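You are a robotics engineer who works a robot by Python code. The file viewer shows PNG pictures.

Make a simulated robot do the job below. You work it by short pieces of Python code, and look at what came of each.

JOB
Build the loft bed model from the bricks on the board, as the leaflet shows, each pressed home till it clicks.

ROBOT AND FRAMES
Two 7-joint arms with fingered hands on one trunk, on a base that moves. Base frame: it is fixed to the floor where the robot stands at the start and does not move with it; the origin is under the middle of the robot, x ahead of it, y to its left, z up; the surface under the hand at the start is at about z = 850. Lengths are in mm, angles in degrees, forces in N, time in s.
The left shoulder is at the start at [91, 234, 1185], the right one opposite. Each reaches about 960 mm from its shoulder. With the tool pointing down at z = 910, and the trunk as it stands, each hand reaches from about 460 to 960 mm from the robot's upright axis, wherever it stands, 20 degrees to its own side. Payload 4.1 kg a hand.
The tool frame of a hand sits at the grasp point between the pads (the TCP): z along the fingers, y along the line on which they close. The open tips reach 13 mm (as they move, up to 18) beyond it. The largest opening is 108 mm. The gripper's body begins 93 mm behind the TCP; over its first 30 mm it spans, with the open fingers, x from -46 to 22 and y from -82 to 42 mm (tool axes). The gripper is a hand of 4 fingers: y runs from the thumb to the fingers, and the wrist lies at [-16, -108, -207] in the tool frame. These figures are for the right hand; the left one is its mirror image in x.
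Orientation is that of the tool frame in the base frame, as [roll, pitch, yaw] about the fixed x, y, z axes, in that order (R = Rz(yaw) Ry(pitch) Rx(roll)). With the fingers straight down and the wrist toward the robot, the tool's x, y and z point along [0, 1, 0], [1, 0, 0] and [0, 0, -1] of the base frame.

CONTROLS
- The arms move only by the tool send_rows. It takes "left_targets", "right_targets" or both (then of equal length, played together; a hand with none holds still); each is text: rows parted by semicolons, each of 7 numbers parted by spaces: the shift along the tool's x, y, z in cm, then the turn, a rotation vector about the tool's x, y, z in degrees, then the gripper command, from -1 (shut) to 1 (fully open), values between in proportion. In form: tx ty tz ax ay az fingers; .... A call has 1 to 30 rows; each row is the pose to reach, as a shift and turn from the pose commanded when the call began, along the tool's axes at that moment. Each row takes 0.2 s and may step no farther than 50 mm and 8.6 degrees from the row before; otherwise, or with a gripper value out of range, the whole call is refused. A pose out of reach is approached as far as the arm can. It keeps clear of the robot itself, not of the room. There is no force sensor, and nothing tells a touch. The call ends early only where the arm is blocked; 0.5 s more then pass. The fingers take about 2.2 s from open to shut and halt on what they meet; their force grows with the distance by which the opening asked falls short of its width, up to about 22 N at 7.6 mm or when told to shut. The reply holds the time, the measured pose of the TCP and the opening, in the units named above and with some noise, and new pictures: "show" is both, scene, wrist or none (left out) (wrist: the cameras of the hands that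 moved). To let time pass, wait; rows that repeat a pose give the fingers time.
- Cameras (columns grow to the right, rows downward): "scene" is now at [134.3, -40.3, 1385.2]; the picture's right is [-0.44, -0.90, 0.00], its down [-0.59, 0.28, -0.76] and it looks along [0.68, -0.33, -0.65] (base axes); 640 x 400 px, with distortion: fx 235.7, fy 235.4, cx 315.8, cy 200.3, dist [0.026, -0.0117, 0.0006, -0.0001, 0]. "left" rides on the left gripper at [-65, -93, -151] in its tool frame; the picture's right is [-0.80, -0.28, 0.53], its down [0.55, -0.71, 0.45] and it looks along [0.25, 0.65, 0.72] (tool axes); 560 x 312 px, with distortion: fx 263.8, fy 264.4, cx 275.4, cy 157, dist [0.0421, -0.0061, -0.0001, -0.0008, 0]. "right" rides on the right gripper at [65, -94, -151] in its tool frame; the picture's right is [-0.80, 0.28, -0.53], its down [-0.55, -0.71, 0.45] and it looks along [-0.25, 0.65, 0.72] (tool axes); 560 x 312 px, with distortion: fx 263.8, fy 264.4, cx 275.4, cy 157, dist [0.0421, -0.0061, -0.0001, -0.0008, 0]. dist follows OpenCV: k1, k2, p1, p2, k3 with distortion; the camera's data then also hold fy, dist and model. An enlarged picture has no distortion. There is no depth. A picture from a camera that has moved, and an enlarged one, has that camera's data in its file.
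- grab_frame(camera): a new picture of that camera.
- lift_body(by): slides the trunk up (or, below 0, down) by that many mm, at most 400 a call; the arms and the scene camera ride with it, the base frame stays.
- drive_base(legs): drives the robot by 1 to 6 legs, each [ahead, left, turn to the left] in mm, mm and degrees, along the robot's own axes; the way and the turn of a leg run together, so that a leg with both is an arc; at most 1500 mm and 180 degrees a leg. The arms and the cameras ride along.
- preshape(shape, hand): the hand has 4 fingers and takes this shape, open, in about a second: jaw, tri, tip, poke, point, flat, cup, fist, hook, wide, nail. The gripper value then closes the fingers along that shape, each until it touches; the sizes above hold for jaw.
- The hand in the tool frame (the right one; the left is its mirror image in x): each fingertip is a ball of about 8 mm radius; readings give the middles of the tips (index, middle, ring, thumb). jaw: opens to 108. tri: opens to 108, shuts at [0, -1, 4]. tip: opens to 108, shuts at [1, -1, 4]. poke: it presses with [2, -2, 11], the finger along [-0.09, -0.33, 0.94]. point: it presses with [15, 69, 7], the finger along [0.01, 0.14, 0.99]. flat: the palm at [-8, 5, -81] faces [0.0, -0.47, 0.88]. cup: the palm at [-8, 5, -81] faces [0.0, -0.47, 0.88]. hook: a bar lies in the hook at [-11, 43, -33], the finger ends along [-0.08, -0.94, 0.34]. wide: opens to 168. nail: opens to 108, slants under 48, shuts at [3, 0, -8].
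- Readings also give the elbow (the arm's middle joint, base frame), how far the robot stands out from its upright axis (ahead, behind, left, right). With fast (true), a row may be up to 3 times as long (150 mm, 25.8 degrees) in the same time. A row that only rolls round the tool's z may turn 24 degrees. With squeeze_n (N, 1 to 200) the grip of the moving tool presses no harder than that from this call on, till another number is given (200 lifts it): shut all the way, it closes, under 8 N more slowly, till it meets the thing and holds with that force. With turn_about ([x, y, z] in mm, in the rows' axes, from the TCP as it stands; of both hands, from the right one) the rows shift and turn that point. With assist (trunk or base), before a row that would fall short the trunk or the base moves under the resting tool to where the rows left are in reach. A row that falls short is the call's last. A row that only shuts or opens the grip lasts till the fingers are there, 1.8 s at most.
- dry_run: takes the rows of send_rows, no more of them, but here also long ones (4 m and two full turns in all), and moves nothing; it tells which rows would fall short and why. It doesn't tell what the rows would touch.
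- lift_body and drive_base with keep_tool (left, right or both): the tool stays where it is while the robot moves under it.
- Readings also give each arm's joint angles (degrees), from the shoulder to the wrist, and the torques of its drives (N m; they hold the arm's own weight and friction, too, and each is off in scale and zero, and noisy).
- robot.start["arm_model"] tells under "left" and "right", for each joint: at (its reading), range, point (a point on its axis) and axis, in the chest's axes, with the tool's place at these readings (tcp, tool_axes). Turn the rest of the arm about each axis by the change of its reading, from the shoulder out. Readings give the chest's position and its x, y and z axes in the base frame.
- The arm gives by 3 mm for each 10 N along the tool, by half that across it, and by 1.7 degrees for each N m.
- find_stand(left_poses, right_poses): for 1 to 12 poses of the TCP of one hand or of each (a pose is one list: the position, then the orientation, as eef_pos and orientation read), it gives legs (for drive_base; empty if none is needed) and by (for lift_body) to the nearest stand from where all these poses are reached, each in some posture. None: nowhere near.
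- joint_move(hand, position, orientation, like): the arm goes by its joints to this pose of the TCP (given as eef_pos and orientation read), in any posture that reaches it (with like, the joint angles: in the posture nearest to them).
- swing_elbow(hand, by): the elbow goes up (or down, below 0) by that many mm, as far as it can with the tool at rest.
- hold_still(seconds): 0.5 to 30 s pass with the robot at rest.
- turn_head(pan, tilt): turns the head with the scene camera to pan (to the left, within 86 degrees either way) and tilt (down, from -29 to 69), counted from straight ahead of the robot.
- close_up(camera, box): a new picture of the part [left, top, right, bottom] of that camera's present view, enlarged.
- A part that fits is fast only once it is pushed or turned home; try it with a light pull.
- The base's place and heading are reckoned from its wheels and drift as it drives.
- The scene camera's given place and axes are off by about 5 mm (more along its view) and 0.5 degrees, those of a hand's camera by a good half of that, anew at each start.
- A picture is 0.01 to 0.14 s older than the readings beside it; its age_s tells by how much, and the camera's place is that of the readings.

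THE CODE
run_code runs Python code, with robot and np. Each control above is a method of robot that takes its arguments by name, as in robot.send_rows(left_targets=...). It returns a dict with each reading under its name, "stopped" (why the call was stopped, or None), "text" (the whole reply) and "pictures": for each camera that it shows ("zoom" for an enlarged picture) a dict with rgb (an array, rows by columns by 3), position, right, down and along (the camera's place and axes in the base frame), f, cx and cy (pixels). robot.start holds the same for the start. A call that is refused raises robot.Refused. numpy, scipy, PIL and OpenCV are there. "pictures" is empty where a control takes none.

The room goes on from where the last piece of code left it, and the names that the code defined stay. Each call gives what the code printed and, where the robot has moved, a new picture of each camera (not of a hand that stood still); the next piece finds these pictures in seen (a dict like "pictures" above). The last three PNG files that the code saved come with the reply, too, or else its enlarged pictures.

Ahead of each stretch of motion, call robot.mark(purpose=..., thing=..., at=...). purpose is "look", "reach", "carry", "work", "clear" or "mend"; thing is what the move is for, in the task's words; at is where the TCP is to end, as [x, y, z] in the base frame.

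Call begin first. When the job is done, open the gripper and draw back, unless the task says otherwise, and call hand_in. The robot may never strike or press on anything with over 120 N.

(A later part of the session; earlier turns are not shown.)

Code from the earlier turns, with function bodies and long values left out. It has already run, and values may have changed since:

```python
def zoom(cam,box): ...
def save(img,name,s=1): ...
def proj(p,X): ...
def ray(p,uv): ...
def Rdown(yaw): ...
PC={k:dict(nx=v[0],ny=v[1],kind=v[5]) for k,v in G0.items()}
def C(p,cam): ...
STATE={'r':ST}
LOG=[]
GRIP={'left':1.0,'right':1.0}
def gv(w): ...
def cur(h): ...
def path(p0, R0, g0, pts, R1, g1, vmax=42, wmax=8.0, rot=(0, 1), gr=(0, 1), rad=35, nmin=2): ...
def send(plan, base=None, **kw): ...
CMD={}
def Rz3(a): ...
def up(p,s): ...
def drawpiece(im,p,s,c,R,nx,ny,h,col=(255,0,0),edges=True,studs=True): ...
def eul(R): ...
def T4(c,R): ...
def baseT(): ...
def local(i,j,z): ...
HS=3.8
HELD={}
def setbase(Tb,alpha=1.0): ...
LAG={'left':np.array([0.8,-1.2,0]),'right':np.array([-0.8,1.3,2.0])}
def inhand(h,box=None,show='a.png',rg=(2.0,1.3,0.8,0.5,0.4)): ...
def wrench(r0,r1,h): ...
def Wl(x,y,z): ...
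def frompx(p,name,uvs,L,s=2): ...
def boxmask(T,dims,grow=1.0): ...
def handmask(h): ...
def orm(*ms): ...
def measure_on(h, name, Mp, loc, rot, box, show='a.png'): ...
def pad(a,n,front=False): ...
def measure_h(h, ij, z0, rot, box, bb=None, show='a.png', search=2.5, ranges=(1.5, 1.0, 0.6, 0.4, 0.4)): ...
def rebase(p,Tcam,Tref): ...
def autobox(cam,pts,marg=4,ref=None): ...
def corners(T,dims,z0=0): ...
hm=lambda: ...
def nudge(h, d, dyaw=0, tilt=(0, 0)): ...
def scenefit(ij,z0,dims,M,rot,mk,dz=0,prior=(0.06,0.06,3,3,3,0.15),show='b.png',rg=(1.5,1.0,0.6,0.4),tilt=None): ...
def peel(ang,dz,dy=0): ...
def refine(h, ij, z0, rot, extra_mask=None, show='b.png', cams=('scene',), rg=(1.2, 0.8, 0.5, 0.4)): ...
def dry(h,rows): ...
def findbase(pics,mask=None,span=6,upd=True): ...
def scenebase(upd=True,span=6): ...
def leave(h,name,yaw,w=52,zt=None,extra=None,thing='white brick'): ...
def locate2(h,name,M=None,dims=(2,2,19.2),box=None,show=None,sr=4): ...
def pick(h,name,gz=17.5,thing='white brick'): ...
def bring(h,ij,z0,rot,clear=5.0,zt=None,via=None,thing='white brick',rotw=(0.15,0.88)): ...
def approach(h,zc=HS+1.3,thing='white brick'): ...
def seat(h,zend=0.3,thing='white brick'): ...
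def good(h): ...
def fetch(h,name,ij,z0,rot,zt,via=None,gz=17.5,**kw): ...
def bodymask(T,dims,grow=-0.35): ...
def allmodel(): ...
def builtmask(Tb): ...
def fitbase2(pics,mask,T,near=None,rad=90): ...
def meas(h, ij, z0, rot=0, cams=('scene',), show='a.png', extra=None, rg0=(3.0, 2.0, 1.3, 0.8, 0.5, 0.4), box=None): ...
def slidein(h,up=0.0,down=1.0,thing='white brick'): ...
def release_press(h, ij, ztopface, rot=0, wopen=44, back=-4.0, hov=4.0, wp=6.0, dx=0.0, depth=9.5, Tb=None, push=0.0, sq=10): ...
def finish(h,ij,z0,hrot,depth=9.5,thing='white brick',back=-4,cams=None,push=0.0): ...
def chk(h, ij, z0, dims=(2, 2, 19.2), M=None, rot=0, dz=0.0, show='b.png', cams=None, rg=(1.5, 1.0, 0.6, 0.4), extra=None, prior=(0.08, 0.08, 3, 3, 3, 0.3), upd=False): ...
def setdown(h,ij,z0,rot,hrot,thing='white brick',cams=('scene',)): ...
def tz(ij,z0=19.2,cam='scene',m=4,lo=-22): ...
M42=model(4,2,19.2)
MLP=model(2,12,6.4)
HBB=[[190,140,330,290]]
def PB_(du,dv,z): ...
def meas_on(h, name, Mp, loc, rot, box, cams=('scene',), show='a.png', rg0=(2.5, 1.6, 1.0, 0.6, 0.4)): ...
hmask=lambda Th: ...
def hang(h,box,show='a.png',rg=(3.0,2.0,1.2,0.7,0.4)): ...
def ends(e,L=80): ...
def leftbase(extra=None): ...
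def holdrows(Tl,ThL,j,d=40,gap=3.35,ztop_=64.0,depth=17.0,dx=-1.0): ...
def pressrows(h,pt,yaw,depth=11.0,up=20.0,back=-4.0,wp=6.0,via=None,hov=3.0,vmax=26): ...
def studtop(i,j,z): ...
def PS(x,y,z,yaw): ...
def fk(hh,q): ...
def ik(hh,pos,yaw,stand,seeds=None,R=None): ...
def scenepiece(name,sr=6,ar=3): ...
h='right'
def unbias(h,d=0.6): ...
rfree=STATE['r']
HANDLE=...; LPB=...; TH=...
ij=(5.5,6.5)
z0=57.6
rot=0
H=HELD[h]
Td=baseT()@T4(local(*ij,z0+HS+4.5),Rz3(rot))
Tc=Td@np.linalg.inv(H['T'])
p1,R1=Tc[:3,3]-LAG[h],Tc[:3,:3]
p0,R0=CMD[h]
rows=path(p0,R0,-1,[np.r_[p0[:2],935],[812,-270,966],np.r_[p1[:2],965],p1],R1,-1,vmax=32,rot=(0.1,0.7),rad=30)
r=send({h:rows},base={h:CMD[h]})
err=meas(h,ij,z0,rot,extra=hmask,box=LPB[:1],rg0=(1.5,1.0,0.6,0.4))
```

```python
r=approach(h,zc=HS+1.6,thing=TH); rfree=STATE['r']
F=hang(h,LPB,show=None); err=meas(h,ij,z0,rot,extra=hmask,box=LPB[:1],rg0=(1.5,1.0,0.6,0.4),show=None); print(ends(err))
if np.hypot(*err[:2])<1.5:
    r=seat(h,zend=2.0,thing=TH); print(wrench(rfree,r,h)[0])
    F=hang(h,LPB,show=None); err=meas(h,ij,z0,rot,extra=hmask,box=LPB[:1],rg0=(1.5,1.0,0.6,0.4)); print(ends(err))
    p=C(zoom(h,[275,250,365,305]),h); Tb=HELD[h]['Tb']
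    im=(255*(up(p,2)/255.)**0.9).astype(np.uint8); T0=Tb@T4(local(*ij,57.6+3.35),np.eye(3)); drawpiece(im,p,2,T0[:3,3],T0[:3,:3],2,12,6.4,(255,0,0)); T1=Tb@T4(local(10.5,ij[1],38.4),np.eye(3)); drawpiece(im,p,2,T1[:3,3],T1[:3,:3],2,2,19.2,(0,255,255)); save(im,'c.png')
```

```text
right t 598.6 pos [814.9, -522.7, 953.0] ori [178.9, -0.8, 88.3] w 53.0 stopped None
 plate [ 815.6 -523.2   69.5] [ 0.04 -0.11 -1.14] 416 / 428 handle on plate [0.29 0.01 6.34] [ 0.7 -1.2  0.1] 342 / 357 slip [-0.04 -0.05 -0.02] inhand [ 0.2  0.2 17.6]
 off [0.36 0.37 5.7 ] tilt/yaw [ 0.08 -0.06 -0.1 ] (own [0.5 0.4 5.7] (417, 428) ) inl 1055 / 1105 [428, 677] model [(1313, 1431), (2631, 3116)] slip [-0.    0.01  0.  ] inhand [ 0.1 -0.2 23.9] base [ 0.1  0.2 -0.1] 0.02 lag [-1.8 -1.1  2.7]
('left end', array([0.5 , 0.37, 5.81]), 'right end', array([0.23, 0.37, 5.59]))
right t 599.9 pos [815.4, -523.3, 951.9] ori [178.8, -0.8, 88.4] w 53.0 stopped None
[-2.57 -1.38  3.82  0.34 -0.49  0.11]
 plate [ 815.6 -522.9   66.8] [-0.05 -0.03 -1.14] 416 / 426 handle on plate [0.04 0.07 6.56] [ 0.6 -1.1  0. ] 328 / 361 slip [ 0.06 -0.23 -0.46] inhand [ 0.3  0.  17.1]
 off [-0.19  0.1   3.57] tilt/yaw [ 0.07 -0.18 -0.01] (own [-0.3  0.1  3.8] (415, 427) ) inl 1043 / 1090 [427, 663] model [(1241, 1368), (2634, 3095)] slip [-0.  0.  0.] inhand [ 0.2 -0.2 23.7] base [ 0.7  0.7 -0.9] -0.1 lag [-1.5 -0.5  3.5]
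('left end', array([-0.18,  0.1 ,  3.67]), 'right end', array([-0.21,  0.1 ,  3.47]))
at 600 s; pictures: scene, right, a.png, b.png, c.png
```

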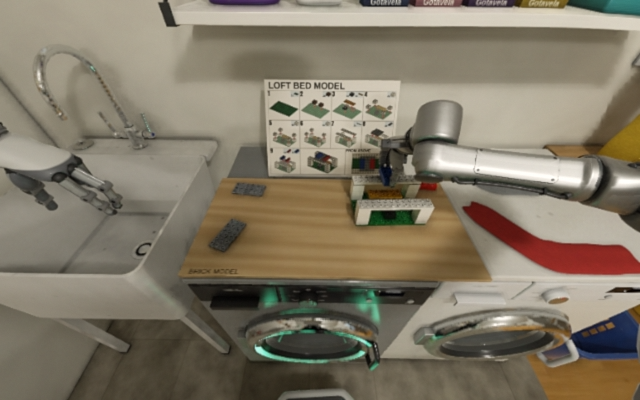

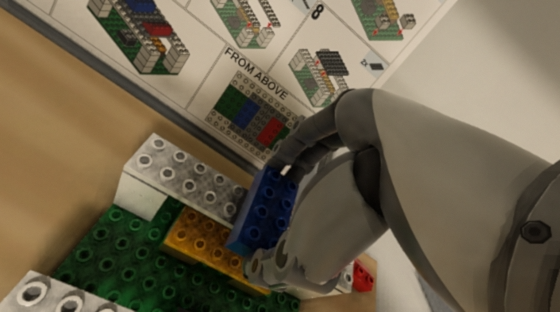

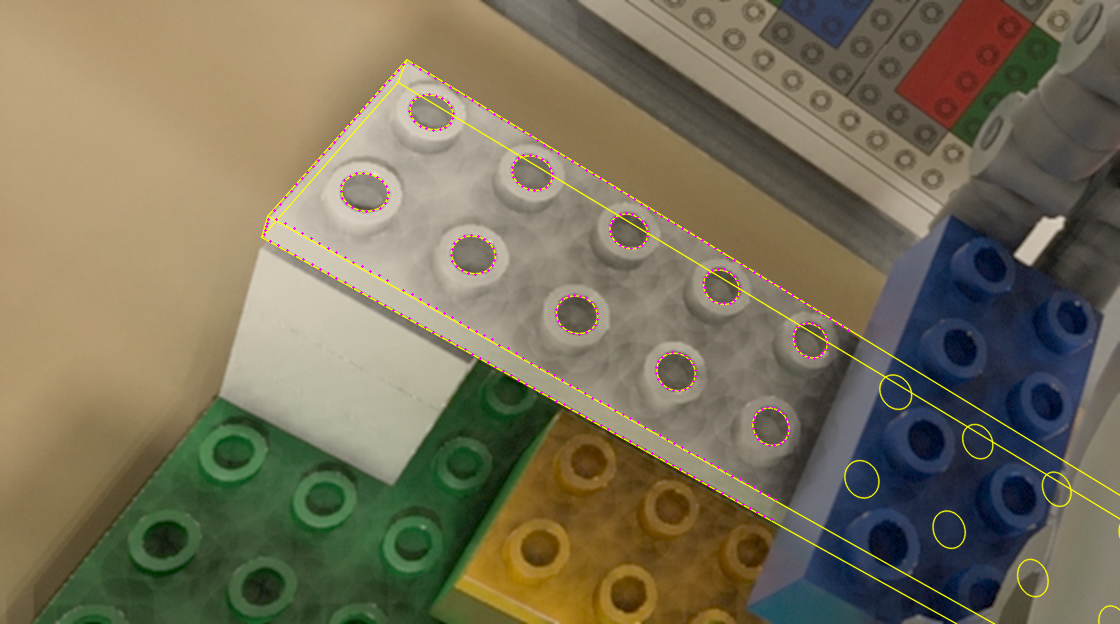

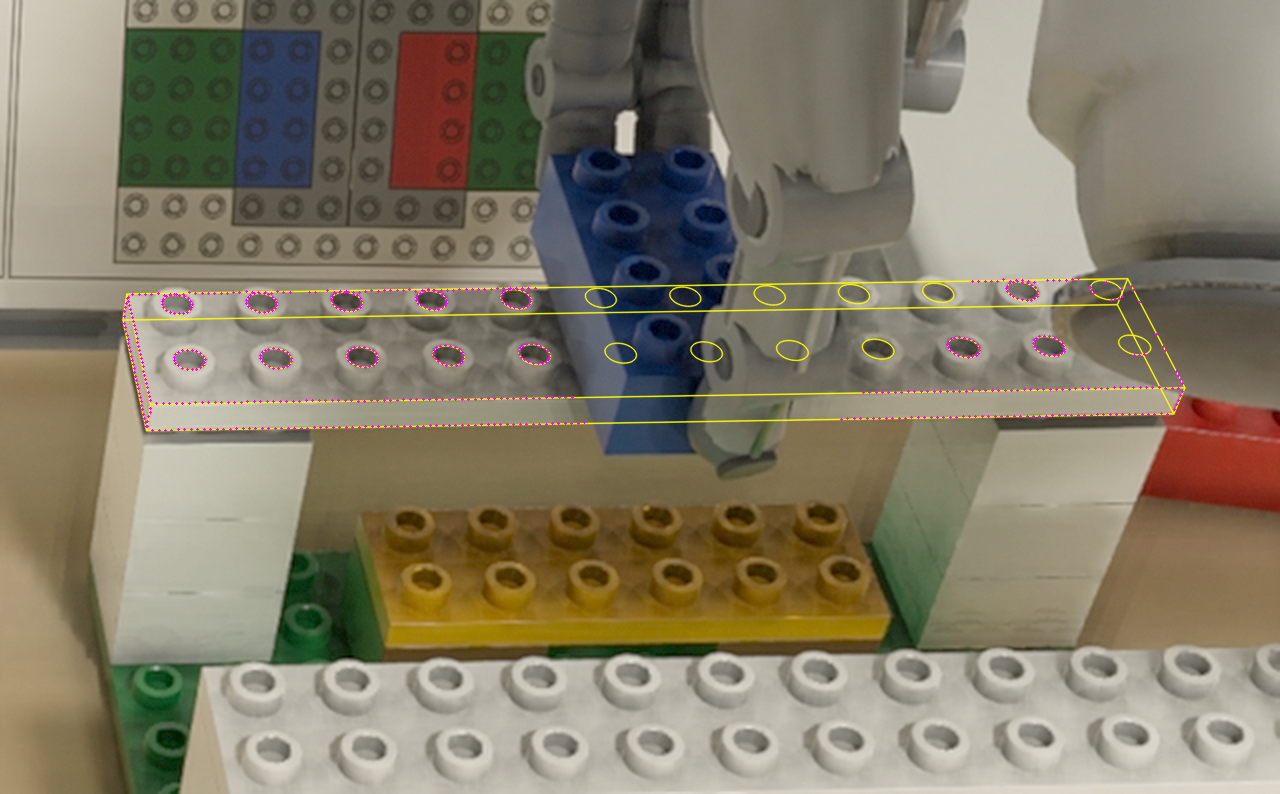

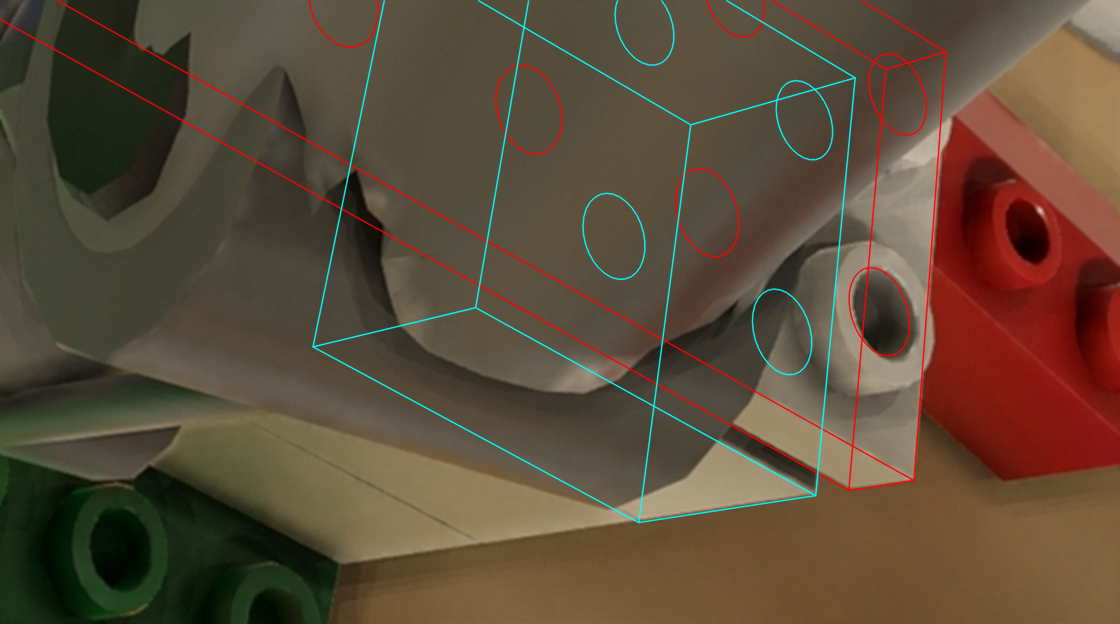

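```python
import inspect
p=robot.grab_frame(camera='scene')['pictures']['scene']; save(p['rgb'],'a.png') if False else None
from PIL import Image
Image.fromarray(p['rgb']).resize((1280,800),Image.LANCZOS).save('a.png')
p=robot.grab_frame(camera='right')['pictures']['right']; Image.fromarray(p['rgb']).resize((1120,624),Image.LANCZOS).save('b.png')
```

```text
at 600 s; pictures: a.png, b.png
```

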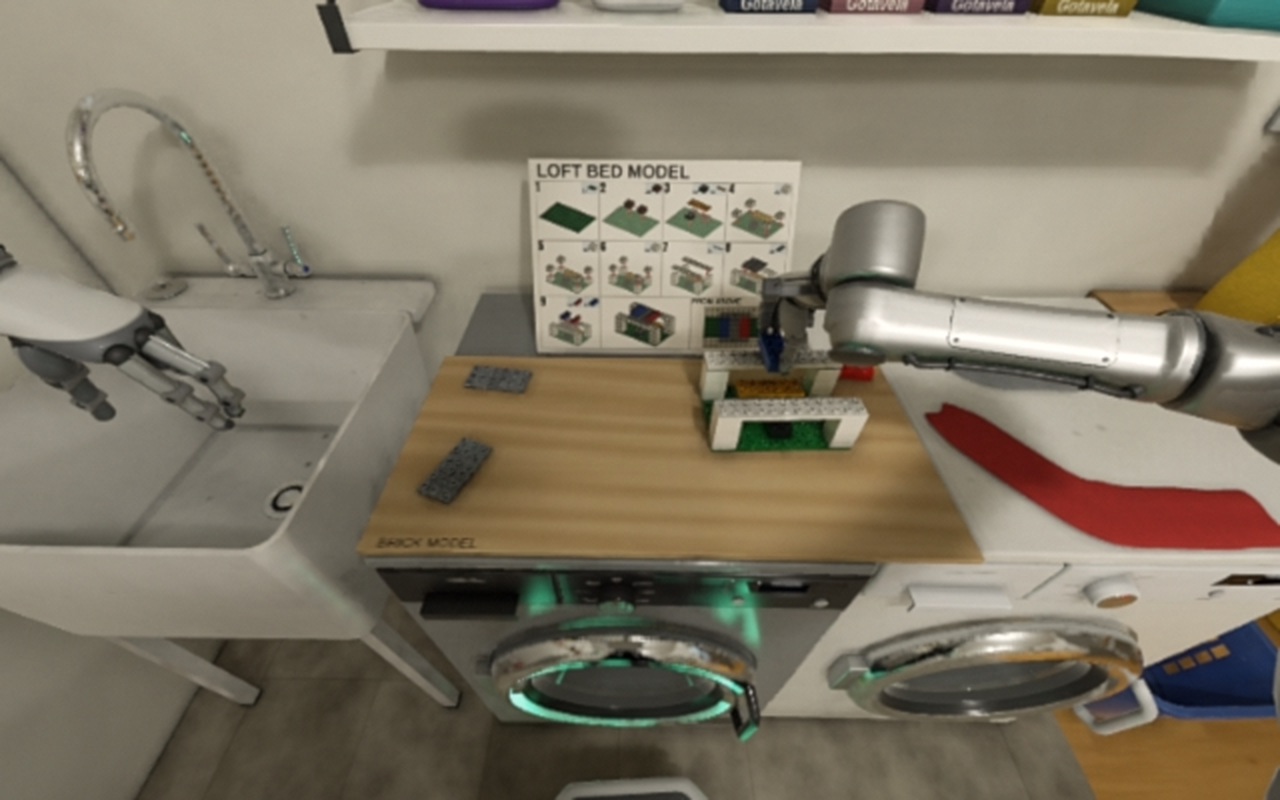

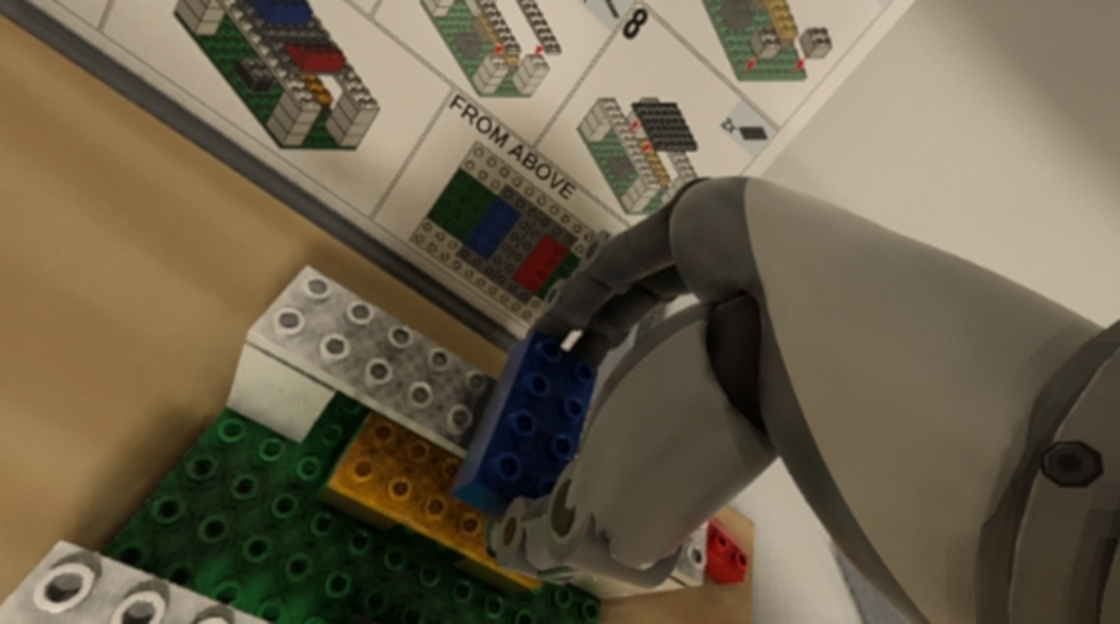

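```python
h='right'
setbase(HELD[h]['Tb']); B=baseT(); a=PC['BASE']['a']; print(PC['BASE'])
RL=Rdown(a-90); tp=np.array(STATE['r']['left_fingertips'])[:2].mean(0); print(tp, LAG)
tgt=(B@np.r_[local(5.5,6.5,0)+[-1,80,0],1])[:3]; pw=tgt-RL@tp-np.array(LAG['left']); pw[2]=976; print(pw)
p0,R0=CMD['left']
rows=path(p0,R0,1.0,[np.r_[pw[0]-20,pw[1]+110,1015],np.r_[pw[0],pw[1]+30,985],pw],RL,1.0,vmax=42,rad=40)
dry('left',rows)
for r_ in rows: print(r_[0].round(0))
```

```text
{'nx': 8, 'ny': 12, 'kind': 'p', 'x': np.float64(767.7181590693405), 'y': np.float64(-522.0420648395232), 'a': np.float64(-1.1260519935105224)}
[-0.4  61.95  4.45] {'left': array([-0.6, -0.7,  0.4]), 'right': array([-1. ,  0.6,  2.3])}
[ 818.5  -380.35  976.  ]
19 every row is in reach
left fingertips at the last pose, as now bent (base frame): [[805.0, -444.0, 972.0], [824.0, -444.0, 972.0], [844.0, -375.0, 1035.0], [825.0, -321.0, 974.0]]
[ 649.  144. 1030.]
[ 653.  133. 1029.]
[ 659.  115. 1029.]
[ 668.   90. 1028.]
[ 679.   59. 1027.]
[ 693.   21. 1025.]
[ 707.  -18. 1024.]
[ 721.  -58. 1023.]
[ 736.  -97. 1021.]
[ 750. -136. 1020.]
[ 764. -176. 1018.]
[ 778. -215. 1017.]
[ 792. -254. 1015.]
[ 804. -292. 1006.]
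[ 811. -322.  996.]
[ 816. -346.  987.]
[ 818. -364.  981.]
[ 818. -376.  977.]
[ 818. -380.  976.]
at 600 s; pictures: scene
```

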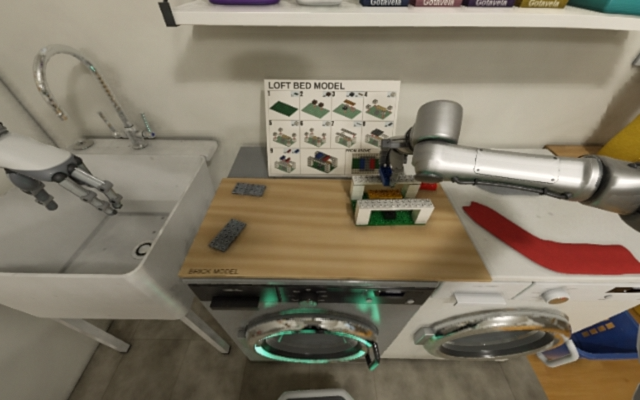

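```python
ps0=robot.start['pictures']['scene']; Image.fromarray(ps0['rgb']).resize((1280,800),Image.LANCZOS).save('a.png')
print({k:ps0[k] for k in ps0 if k!='rgb'})
sc=[(i,r['pictures']['scene']) for i,r in enumerate(LOG) if r.get('pictures') and 'scene' in r['pictures']]
print(len(sc)); 
for i,p in sc[::max(1,len(sc)//10)]: print(i,np.round(p['position']),np.round(p['along'],2))
```

```text
{'position': array([ 134.3,  -40.3, 1385.2]), 'right': array([-0.44, -0.9 ,  0.  ]), 'down': array([-0.59,  0.28, -0.76]), 'along': array([ 0.68, -0.33, -0.65]), 'f': 235.7, 'cx': 315.8, 'cy': 200.3, 'fy': 235.4, 'dist': array([ 0.03, -0.01,  0.  , -0.  ,  0.  ]), 'model': 'radial', 'age_s': 0.024}
0
at 600 s; pictures: a.png
```

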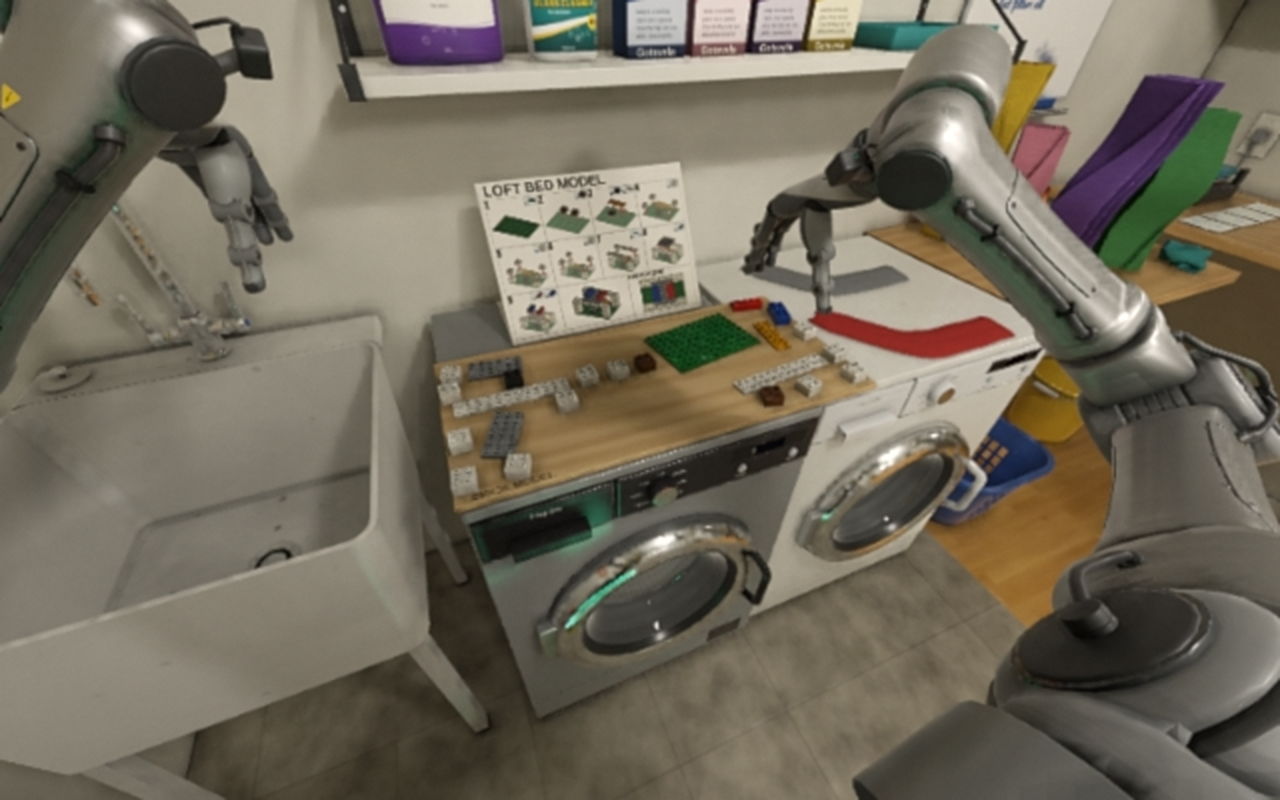

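```python
pn=C(robot.grab_frame(camera='scene')['pictures']['scene'],'scene'); p0s=C(ps0,'scene')
def tri(ps,uvs):
    A=np.zeros((3,3)); b=np.zeros(3)
    for p,uv in zip(ps,uvs):
        d=ray(p,np.array([uv],float))[0]; d/=np.linalg.norm(d); M=np.eye(3)-np.outer(d,d); A+=M; b+=M@np.array(p['position'])
    X=np.linalg.solve(A,b); return X.round(0),[ (proj(p,X)[0]-uv).round(1) for p,uv in zip(ps,uvs)]
print('shelf corner',tri([p0s,pn],[(365/2,100/2),(355/2,50/2)]))
print('leaflet TL',tri([p0s,pn],[(475/2,183/2),(528/2,158/2)]))
print('leaflet TR',tri([p0s,pn],[(680/2,162/2),(801/2,161/2)]))
print('leaflet BL',tri([p0s,pn],[(514/2,342/2),(537/2,352/2)]))
print(pn['position'])
```

```text
shelf corner (array([ 927.,  -38., 1275.]), [array([-0.1, -0.3]), array([0.1, 0.3])])
leaflet TL (array([1089., -175., 1118.]), [array([0., 0.]), array([-0., -0.])])
leaflet TR (array([1067., -593., 1115.]), [array([0. , 0.1]), array([-0. , -0.1])])
leaflet BL (array([ 934., -166.,  865.]), [array([0.4, 0.5]), array([-0.3, -0.7])])
[ 304.98 -295.3  1370.62]
at 600 s; pictures: none, as the robot has not moved
```

```python
robot.mark(purpose='reach',thing='long white plate',at=(pw+LAG['left']).tolist())
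r=send({'left':rows},base={'left':CMD['left']})
ex=orm(boxmask(HELD[h]['Tp'],(2,12,6.4)),hmask(HELD[h]['Th']))
Tl,ThL=leftbase(ex)
rowsL,pc=holdrows(Tl,ThL,6.5); print(pc); dry('left',rowsL)
```

```text
left t 604.2 pos [817.8, -381.5, 975.7] ori [179.9, 0.0, -1.0] w 104.0 stopped None
 left sees base [-1.4 -1.  -0.3] [-0.05  0.12 -1.3 ] 2043 2435 lag [-0.9 -0.6  0. ]
[ 816.71 -421.62  950.71]
10 every row is in reach
left fingertips at the last pose, as now bent (base frame): [[804.0, -485.0, 930.0], [823.0, -486.0, 930.0], [842.0, -416.0, 993.0], [823.0, -363.0, 932.0]]
at 604 s; pictures: scene, left, 1583_zoom.png
```

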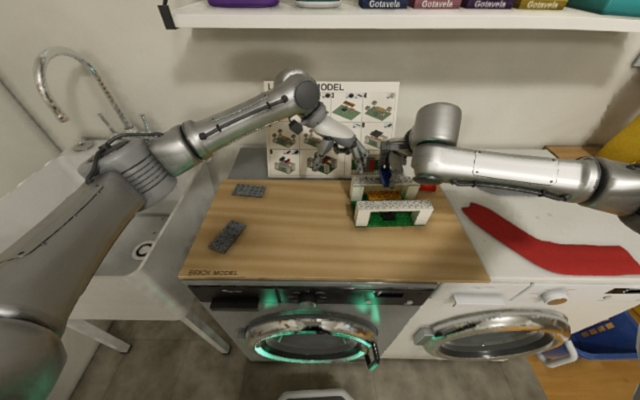

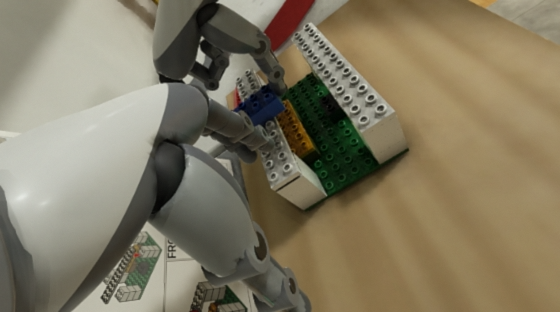

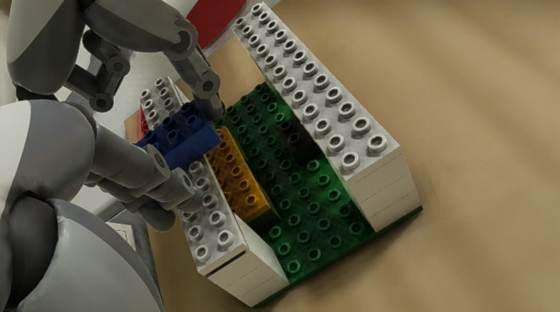

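```python
rL0=STATE['r']
pR,RR=CMD['right']; n=len(rowsL)
rowsR=[(pR,RR,-1.0)]*(n-3)+[(pR-[0,0,z],RR,-1.0) for z in (0.6,1.3,1.8)]
robot.mark(purpose='work',thing='long white plate',at=(rowsL[-1][0]+LAG['left']).tolist())
r=send({'left':rowsL,'right':rowsR},base=dict(CMD))
print(r['left_fingertips']); print('L',wrench(rL0,r,'left')[0].round(1),'R',wrench(rfree,r,'right')[0].round(1), 'left lag',(r['left_eef_pos']-CMD['left'][0]).round(1))
z=zoom('right',[60,90,340,290]); Image.fromarray(z['rgb']).save('a.png')
z=zoom('scene',[335,150,455,235]); Image.fromarray(z['rgb']).save('b.png')
```

```text
left t 606.7 pos [814.4, -424.8, 944.7] ori [177.5, -0.6, -1.1] w 103.0 stopped None
right t 606.7 pos [813.8, -525.1, 951.2] ori [178.9, -0.5, 88.6] w 53.4 stopped None
[[-9.6, 61.4, 3.4], [9.2, 61.6, 2.8], [26.4, -7.2, -59.1], [7.0, -61.3, 2.6]]
L [ 2.1  2.6 20.5 -0.7  0.5 -0.3] R [ 1.5 -1.4  3.8  0.4 -0.3  0.1] left lag [-2.3 -3.2 11. ]
at 607 s; pictures: scene, left, a.png, b.png
```

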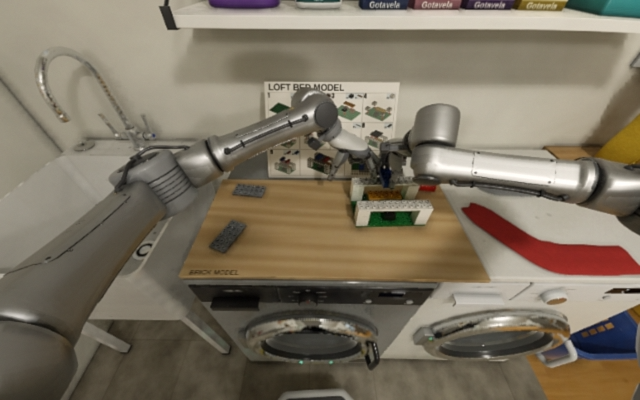

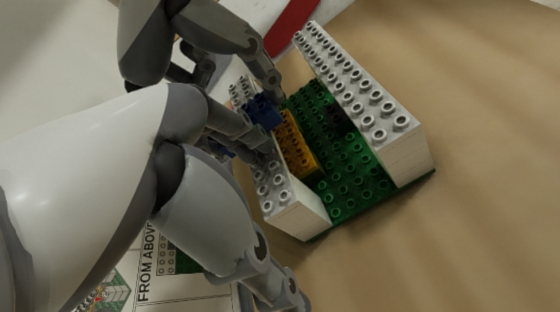

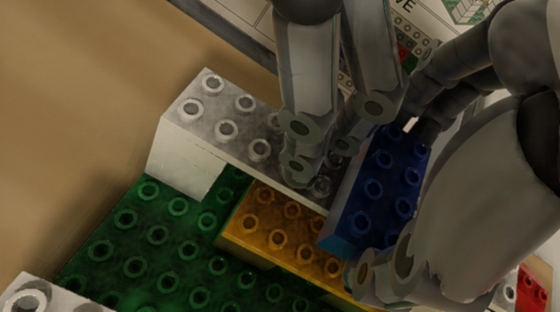

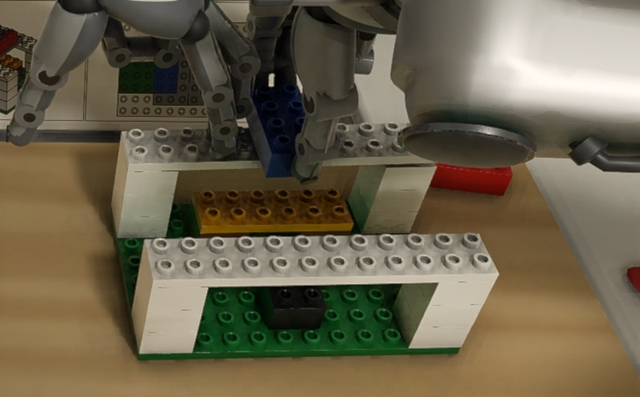

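```python
pR,RR=CMD['right']
rows=[(pR+[0,0,z],RR,-1.0) for z in (2.5,6,10,15)]
robot.mark(purpose='work',thing='blue brick',at=(rows[-1][0]+LAG['right']).tolist())
r=send({'right':rows},base={'right':CMD['right']})
print('L',wrench(rL0,r,'left')[0].round(1),'R',wrench(rfree,r,'right')[0].round(1), 'right lag',(r['right_eef_pos']-CMD['right'][0]).round(1),r['right_fingertips'])
z=zoom('right',[60,90,340,290]); Image.fromarray(z['rgb']).save('a.png')
z=zoom('scene',[335,150,455,235]); Image.fromarray(z['rgb']).save('b.png')
```

```text
right t 608.8 pos [814.8, -522.5, 963.0] ori [178.9, -0.5, 88.7] w 53.3 stopped None
L [ 1.6  1.3 21.7 -1.   0.5 -0.5] R [-0.5 -0.4 -0.3  0.1 -0.2  0. ] right lag [-1.9  0.3  1.4] [[7.9, 35.6, 3.9], [-8.7, 35.9, 4.1], [-27.9, -5.1, -71.5], [-4.1, -36.5, 2.7]]
at 609 s; pictures: scene, right, a.png, b.png
```

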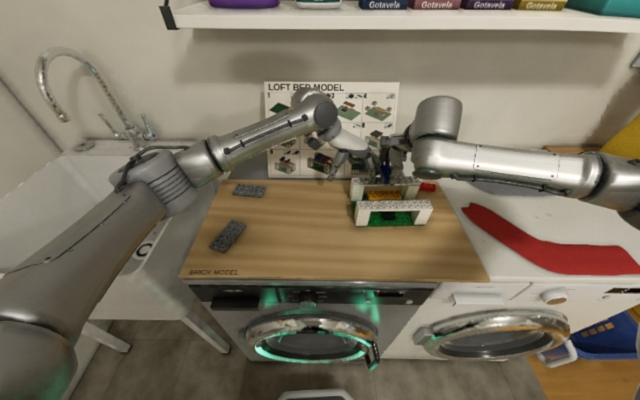

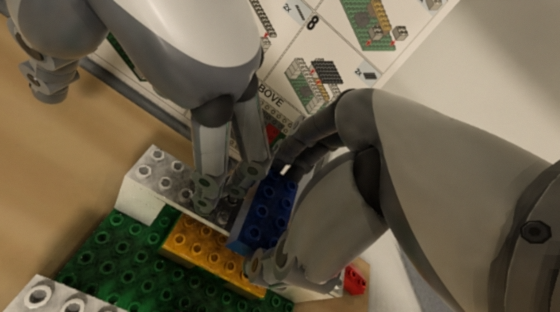

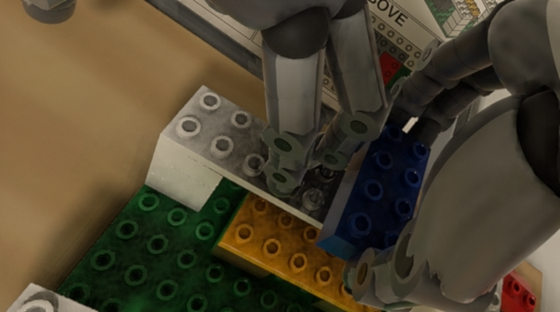

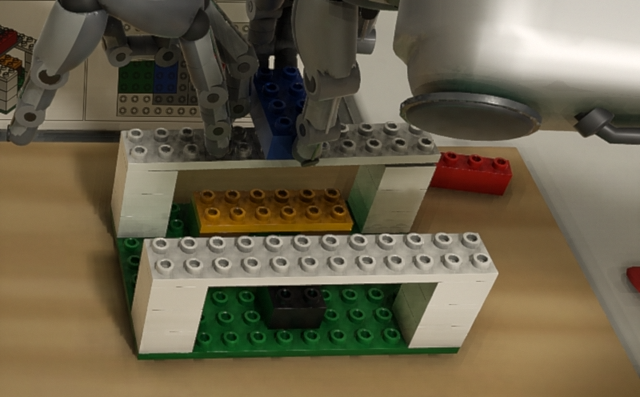

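```python
HELD['right']=dict(HANDLE); F,Th=inhand('right',box=HBB); print(eul(HELD['right']['T'][:3,:3]),F['inl'],F['n'])
pR,RR=CMD['right']
rowsR=path(pR,RR,-1.0,[pR+[0,-6,14],np.array([790,-640,985.]),np.array([770,-740,985.])],RR,-1.0,vmax=40,rad=15)
dry('right',rowsR)
a=PC['BASE']['a']
for i in (10.5,10,9.5,9.2,9):
    rowsL=pressrows('left',studtop(i,6.5,64)+(Tl[:3,3]-baseT()[:3,3])*[1,1,0]*0,a-90,up=28); print(i,rowsL[-1][0].round(1)); dry('left',rowsL)
```

```text
pose [ 816.4 -521.1   84.9] [ 1.  -1.  -0.4] 319 / 338 lag [-1.3  0.9  2.3]
 tips [[35.1, 6.9, 13.8], [35.2, -9.7, 13.8], [-37.2, -4.0, 14.8]]
 inhand [ 0.65  0.53 17.63]
[-179.3    -0.28   89.13] 319 338
9 every row is in reach
right fingertips at the last pose, as now bent (base frame): [[804.0, -732.0, 984.0], [804.0, -750.0, 983.0], [761.0, -768.0, 1057.0], [731.0, -743.0, 983.0]]
10.5 [ 814.8 -598.3  936.2]
19 left hand would fall short: row 10, 11, 12, 13, 14, 15, 16, 17, 18, 19 (row 10: the arm would meet the other arm; short by 9.0 mm and 0.0 degrees; another posture of the arm reaches the last pose; with assist the robot looks for a place from which the rows are in reach)
left fingertips at the last pose, as now bent (base frame): [[803.0, -657.0, 932.0], [821.0, -661.0, 933.0], [840.0, -593.0, 995.
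10 [ 815.  -590.3  936.2]
19 left hand would fall short: row 11, 12, 13, 14, 15, 16, 17, 18, 19 (row 11: the arm would meet the other arm; short by 10.0 mm and 0.0 degrees; another posture of the arm reaches the last pose; with assist the robot looks for a place from which the rows are in reach)
left fingertips at the last pose, as now bent (base frame): [[803.0, -649.0, 932.0], [821.0, -653.0, 933.0], [840.0, -585.0, 995.0],
9.5 [ 815.1 -582.3  936.2]
18 left hand would fall short: row 10, 11, 12, 13, 14, 15, 16, 17, 18 (row 10: the arm would meet the other arm; short by 12.0 mm and 0.0 degrees; another posture of the arm reaches the last pose; with assist the robot looks for a place from which the rows are in reach)
left fingertips at the last pose, as now bent (base frame): [[803.0, -641.0, 931.0], [821.0, -645.0, 933.0], [840.0, -577.0, 995.0],
9.2 [ 815.2 -577.5  936.2]
18 left hand would fall short: row 10, 15, 16, 17, 18 (row 10: the arm would meet the other arm; short by 6.0 mm and 0.0 degrees; another posture of the arm reaches the last pose; with assist the robot looks for a place from which the rows are in reach)
left fingertips at the last pose, as now bent (base frame): [[803.0, -636.0, 931.0], [821.0, -641.0, 933.0], [841.0, -572.0, 995.0], [822.0, -517.0, 
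9 [ 815.3 -574.3  936.2]
18 every row is in reach
left fingertips at the last pose, as now bent (base frame): [[803.0, -633.0, 931.0], [821.0, -637.0, 933.0], [841.0, -569.0, 995.0], [822.0, -514.0, 934.0]]
at 609 s; pictures: scene, a.png
```

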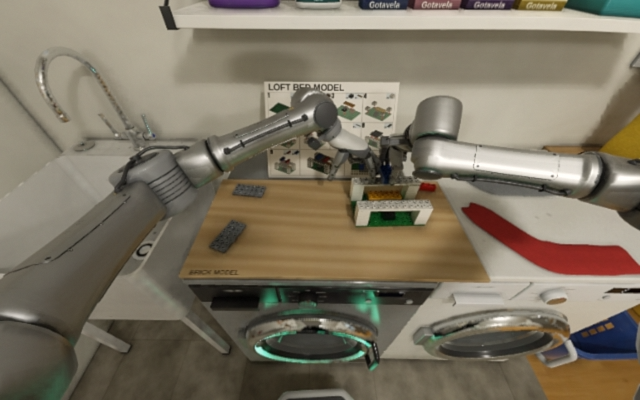

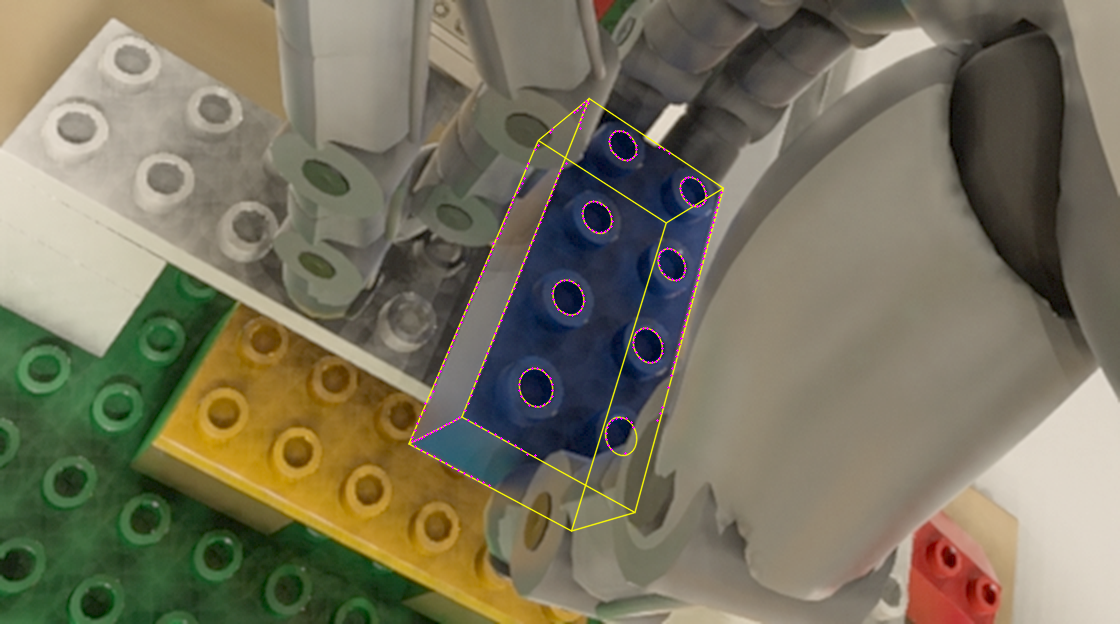

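```python
robot.mark(purpose='clear',thing='blue brick',at=(rowsR[-1][0]+LAG['right']).tolist())
r=send({'right':rowsR},base={'right':CMD['right']})
for i in (10.5,10,9.5):
    rowsL=pressrows('left',studtop(i,6.5,64),a-90,up=28); print(i,rowsL[-1][0].round(1)); dry('left',rowsL)
z=zoom('right',[120,90,280,210]); Image.fromarray(z['rgb']).save('a.png'); zRED=C(z,'right')
z=zoom('scene',[390,165,450,205]); Image.fromarray(z['rgb']).save('b.png'); sRED=C(z,'scene')
```

```text
right t 611.1 pos [767.6, -740.4, 986.8] ori [178.8, -0.5, 88.7] w 53.3 stopped None
10.5 [ 814.8 -598.3  936.2]
19 every row is in reach
left fingertips at the last pose, as now bent (base frame): [[803.0, -656.0, 932.0], [821.0, -661.0, 932.0], [840.0, -593.0, 995.0], [821.0, -538.0, 934.0]]
10 [ 815.  -590.3  936.2]
19 every row is in reach
left fingertips at the last pose, as now bent (base frame): [[803.0, -648.0, 932.0], [821.0, -653.0, 932.0], [840.0, -585.0, 995.0], [821.0, -530.0, 934.0]]
9.5 [ 815.1 -582.3  936.2]
18 every row is in reach
left fingertips at the last pose, as now bent (base frame): [[803.0, -640.0, 931.0], [821.0, -645.0, 932.0], [840.0, -577.0, 995.0], [822.0, -522.0, 934.0]]
at 611 s; pictures: scene, right, a.png, b.png
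```

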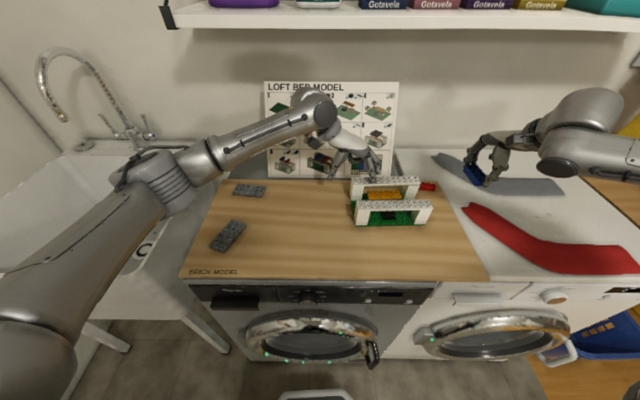

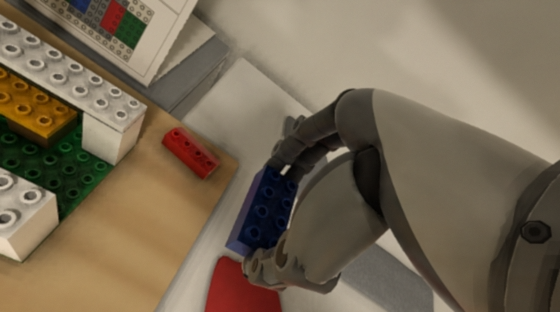

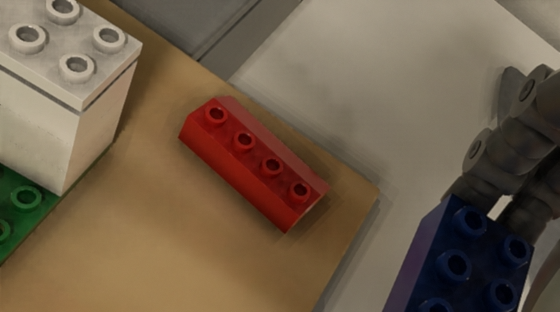

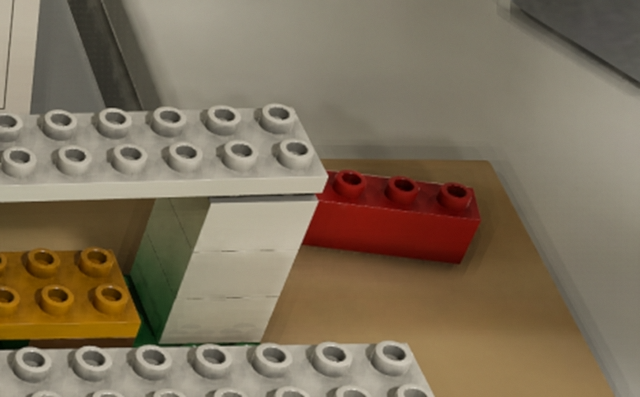

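```python
rowsL=pressrows('left',studtop(10.5,6.5,64),a-90,up=28)
robot.mark(purpose='work',thing='long white plate',at=(rowsL[-1][0]+LAG['left']).tolist())
r=send({'left':rowsL},base={'left':CMD['left']},squeeze_n=10)
print(r['left_fingertips'],'left lag',(r['left_eef_pos']-CMD['left'][0]).round(1))
z=zoom('right',[30,70,200,190]); Image.fromarray(z['rgb']).save('a.png')
z=zoom('scene',[335,150,455,235]); Image.fromarray(z['rgb']).save('b.png')
```

```text
left t 615.4 pos [813.3, -602.1, 948.2] ori [179.2, 0.0, -0.9] w 7.5 stopped None
[[-8.7, 8.2, 2.6], [9.5, 10.8, 3.7], [27.0, -8.0, -59.9], [-0.3, -12.1, 2.1]] left lag [-1.5 -3.8 12. ]
at 615 s; pictures: scene, left, a.png, b.png
```

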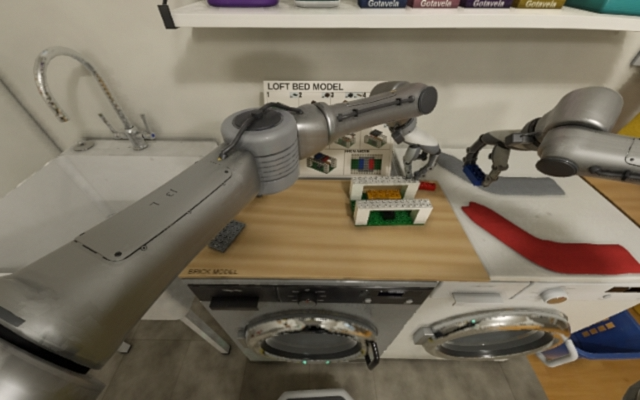

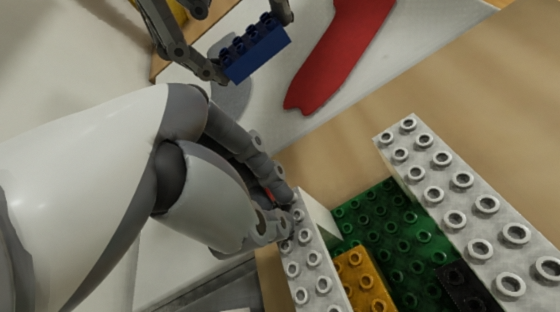

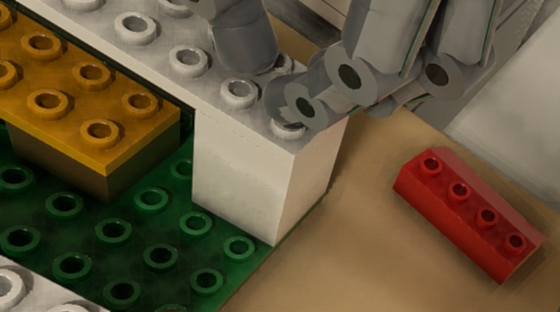

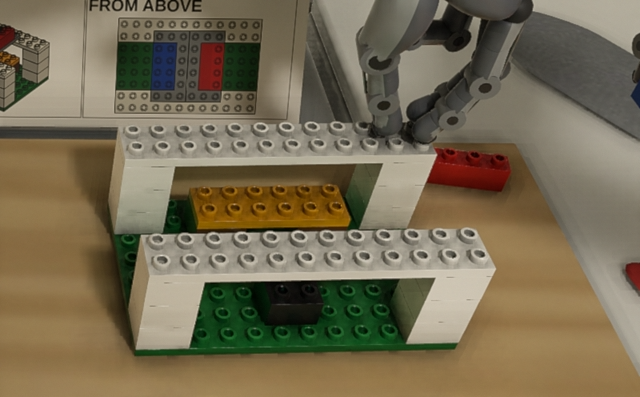

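```python
rowsL=pressrows('left',studtop(0.5,6.5,64),a-90,up=26); dry('left',rowsL)
robot.mark(purpose='work',thing='long white plate',at=(rowsL[-1][0]+LAG['left']).tolist())
r=send({'left':rowsL},base={'left':CMD['left']},squeeze_n=10)
print(r['left_fingertips'],'left lag',(r['left_eef_pos']-CMD['left'][0]).round(1))
z=zoom('scene',[335,150,455,235]); Image.fromarray(z['rgb']).save('b.png')
```

```text
16 every row is in reach
left fingertips at the last pose, as now bent (base frame): [[807.0, -448.0, 933.0], [825.0, -451.0, 933.0], [843.0, -433.0, 996.0], [816.0, -428.0, 933.0]]
left t 619.1 pos [815.8, -443.9, 949.1] ori [179.1, -0.1, -1.0] w 7.2 stopped None
[[-8.7, 8.2, 2.6], [9.1, 9.5, 3.1], [27.0, -8.0, -59.9], [-0.3, -12.1, 2.1]] left lag [-2.2 -5.6 12.9]
at 619 s; pictures: scene, left, b.png
```

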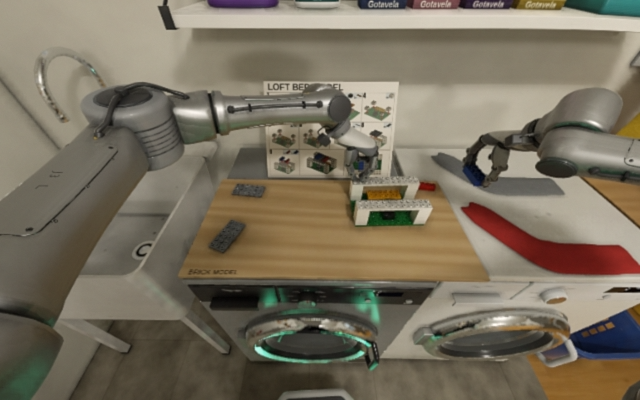

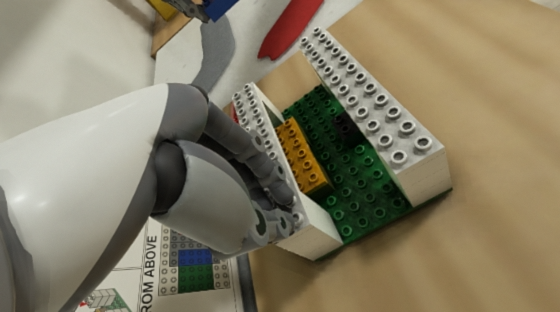

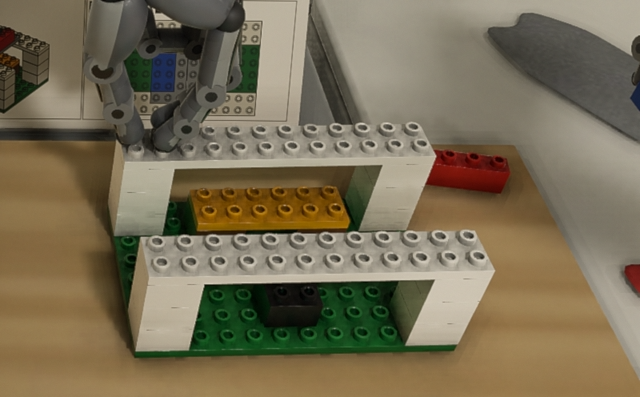

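```python
p0,R0=CMD['left']; pk=np.array([647,148,1030.])
rows=path(p0,R0,GRIP['left'],[np.r_[p0[:2],985],np.array([790,-300,1005.]),pk],R0,gv(40),vmax=42,rad=30,gr=(0.3,0.9)); dry('left',rows)
robot.mark(purpose='clear',thing='long white plate',at=pk.tolist())
r=send({'left':rows},base={'left':CMD['left']})
T,s2=scenebase(); print(PC['BASE'])
F,Tc=chk('left',(5.5,6.5),57.6,(2,12,6.4),MLP,cams=('scene',),prior=(0.06,0.06,3,3,3,0.05),show=None)
z1=zoom('scene',[345,172,385,205])['rgb']; z2=zoom('scene',[390,172,430,205])['rgb']; Image.fromarray(np.hstack([z1,z2])).save('a.png')
z=zoom('right',[40,70,170,180]); Image.fromarray(z['rgb']).save('b.png')
```

```text
22 every row is in reach
left fingertips at the last pose, as now bent (base frame): [[636.0, 138.0, 1026.0], [654.0, 137.0, 1026.0], [672.0, 154.0, 1089.0], [645.0, 158.0, 1026.0]]
left t 624.7 pos [644.9, 146.0, 1029.2] ori [179.9, 0.0, -1.0] w 38.2 stopped None
 base 41 [ 767.9 -523.3  868. ] [-0.02  0.   -1.22] moved [ 0.2 -1.3  0.2]
{'nx': 8, 'ny': 12, 'kind': 'p', 'x': np.float64(767.938697914551), 'y': np.float64(-523.2962127094701), 'a': np.float64(-1.2244860385126304)}
 seat (5.5, 6.5) [-0.02  0.01  0.07] tilt/yaw [-0.    0.57 -0.02] inl 911 / 970 sd [0.05 0.03 0.05 0.02 0.06 0.02]
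  base moved {'scene': ([0.3, 0.0, -0.2], 0.02)}
at 625 s; pictures: scene, left, a.png, b.png
```

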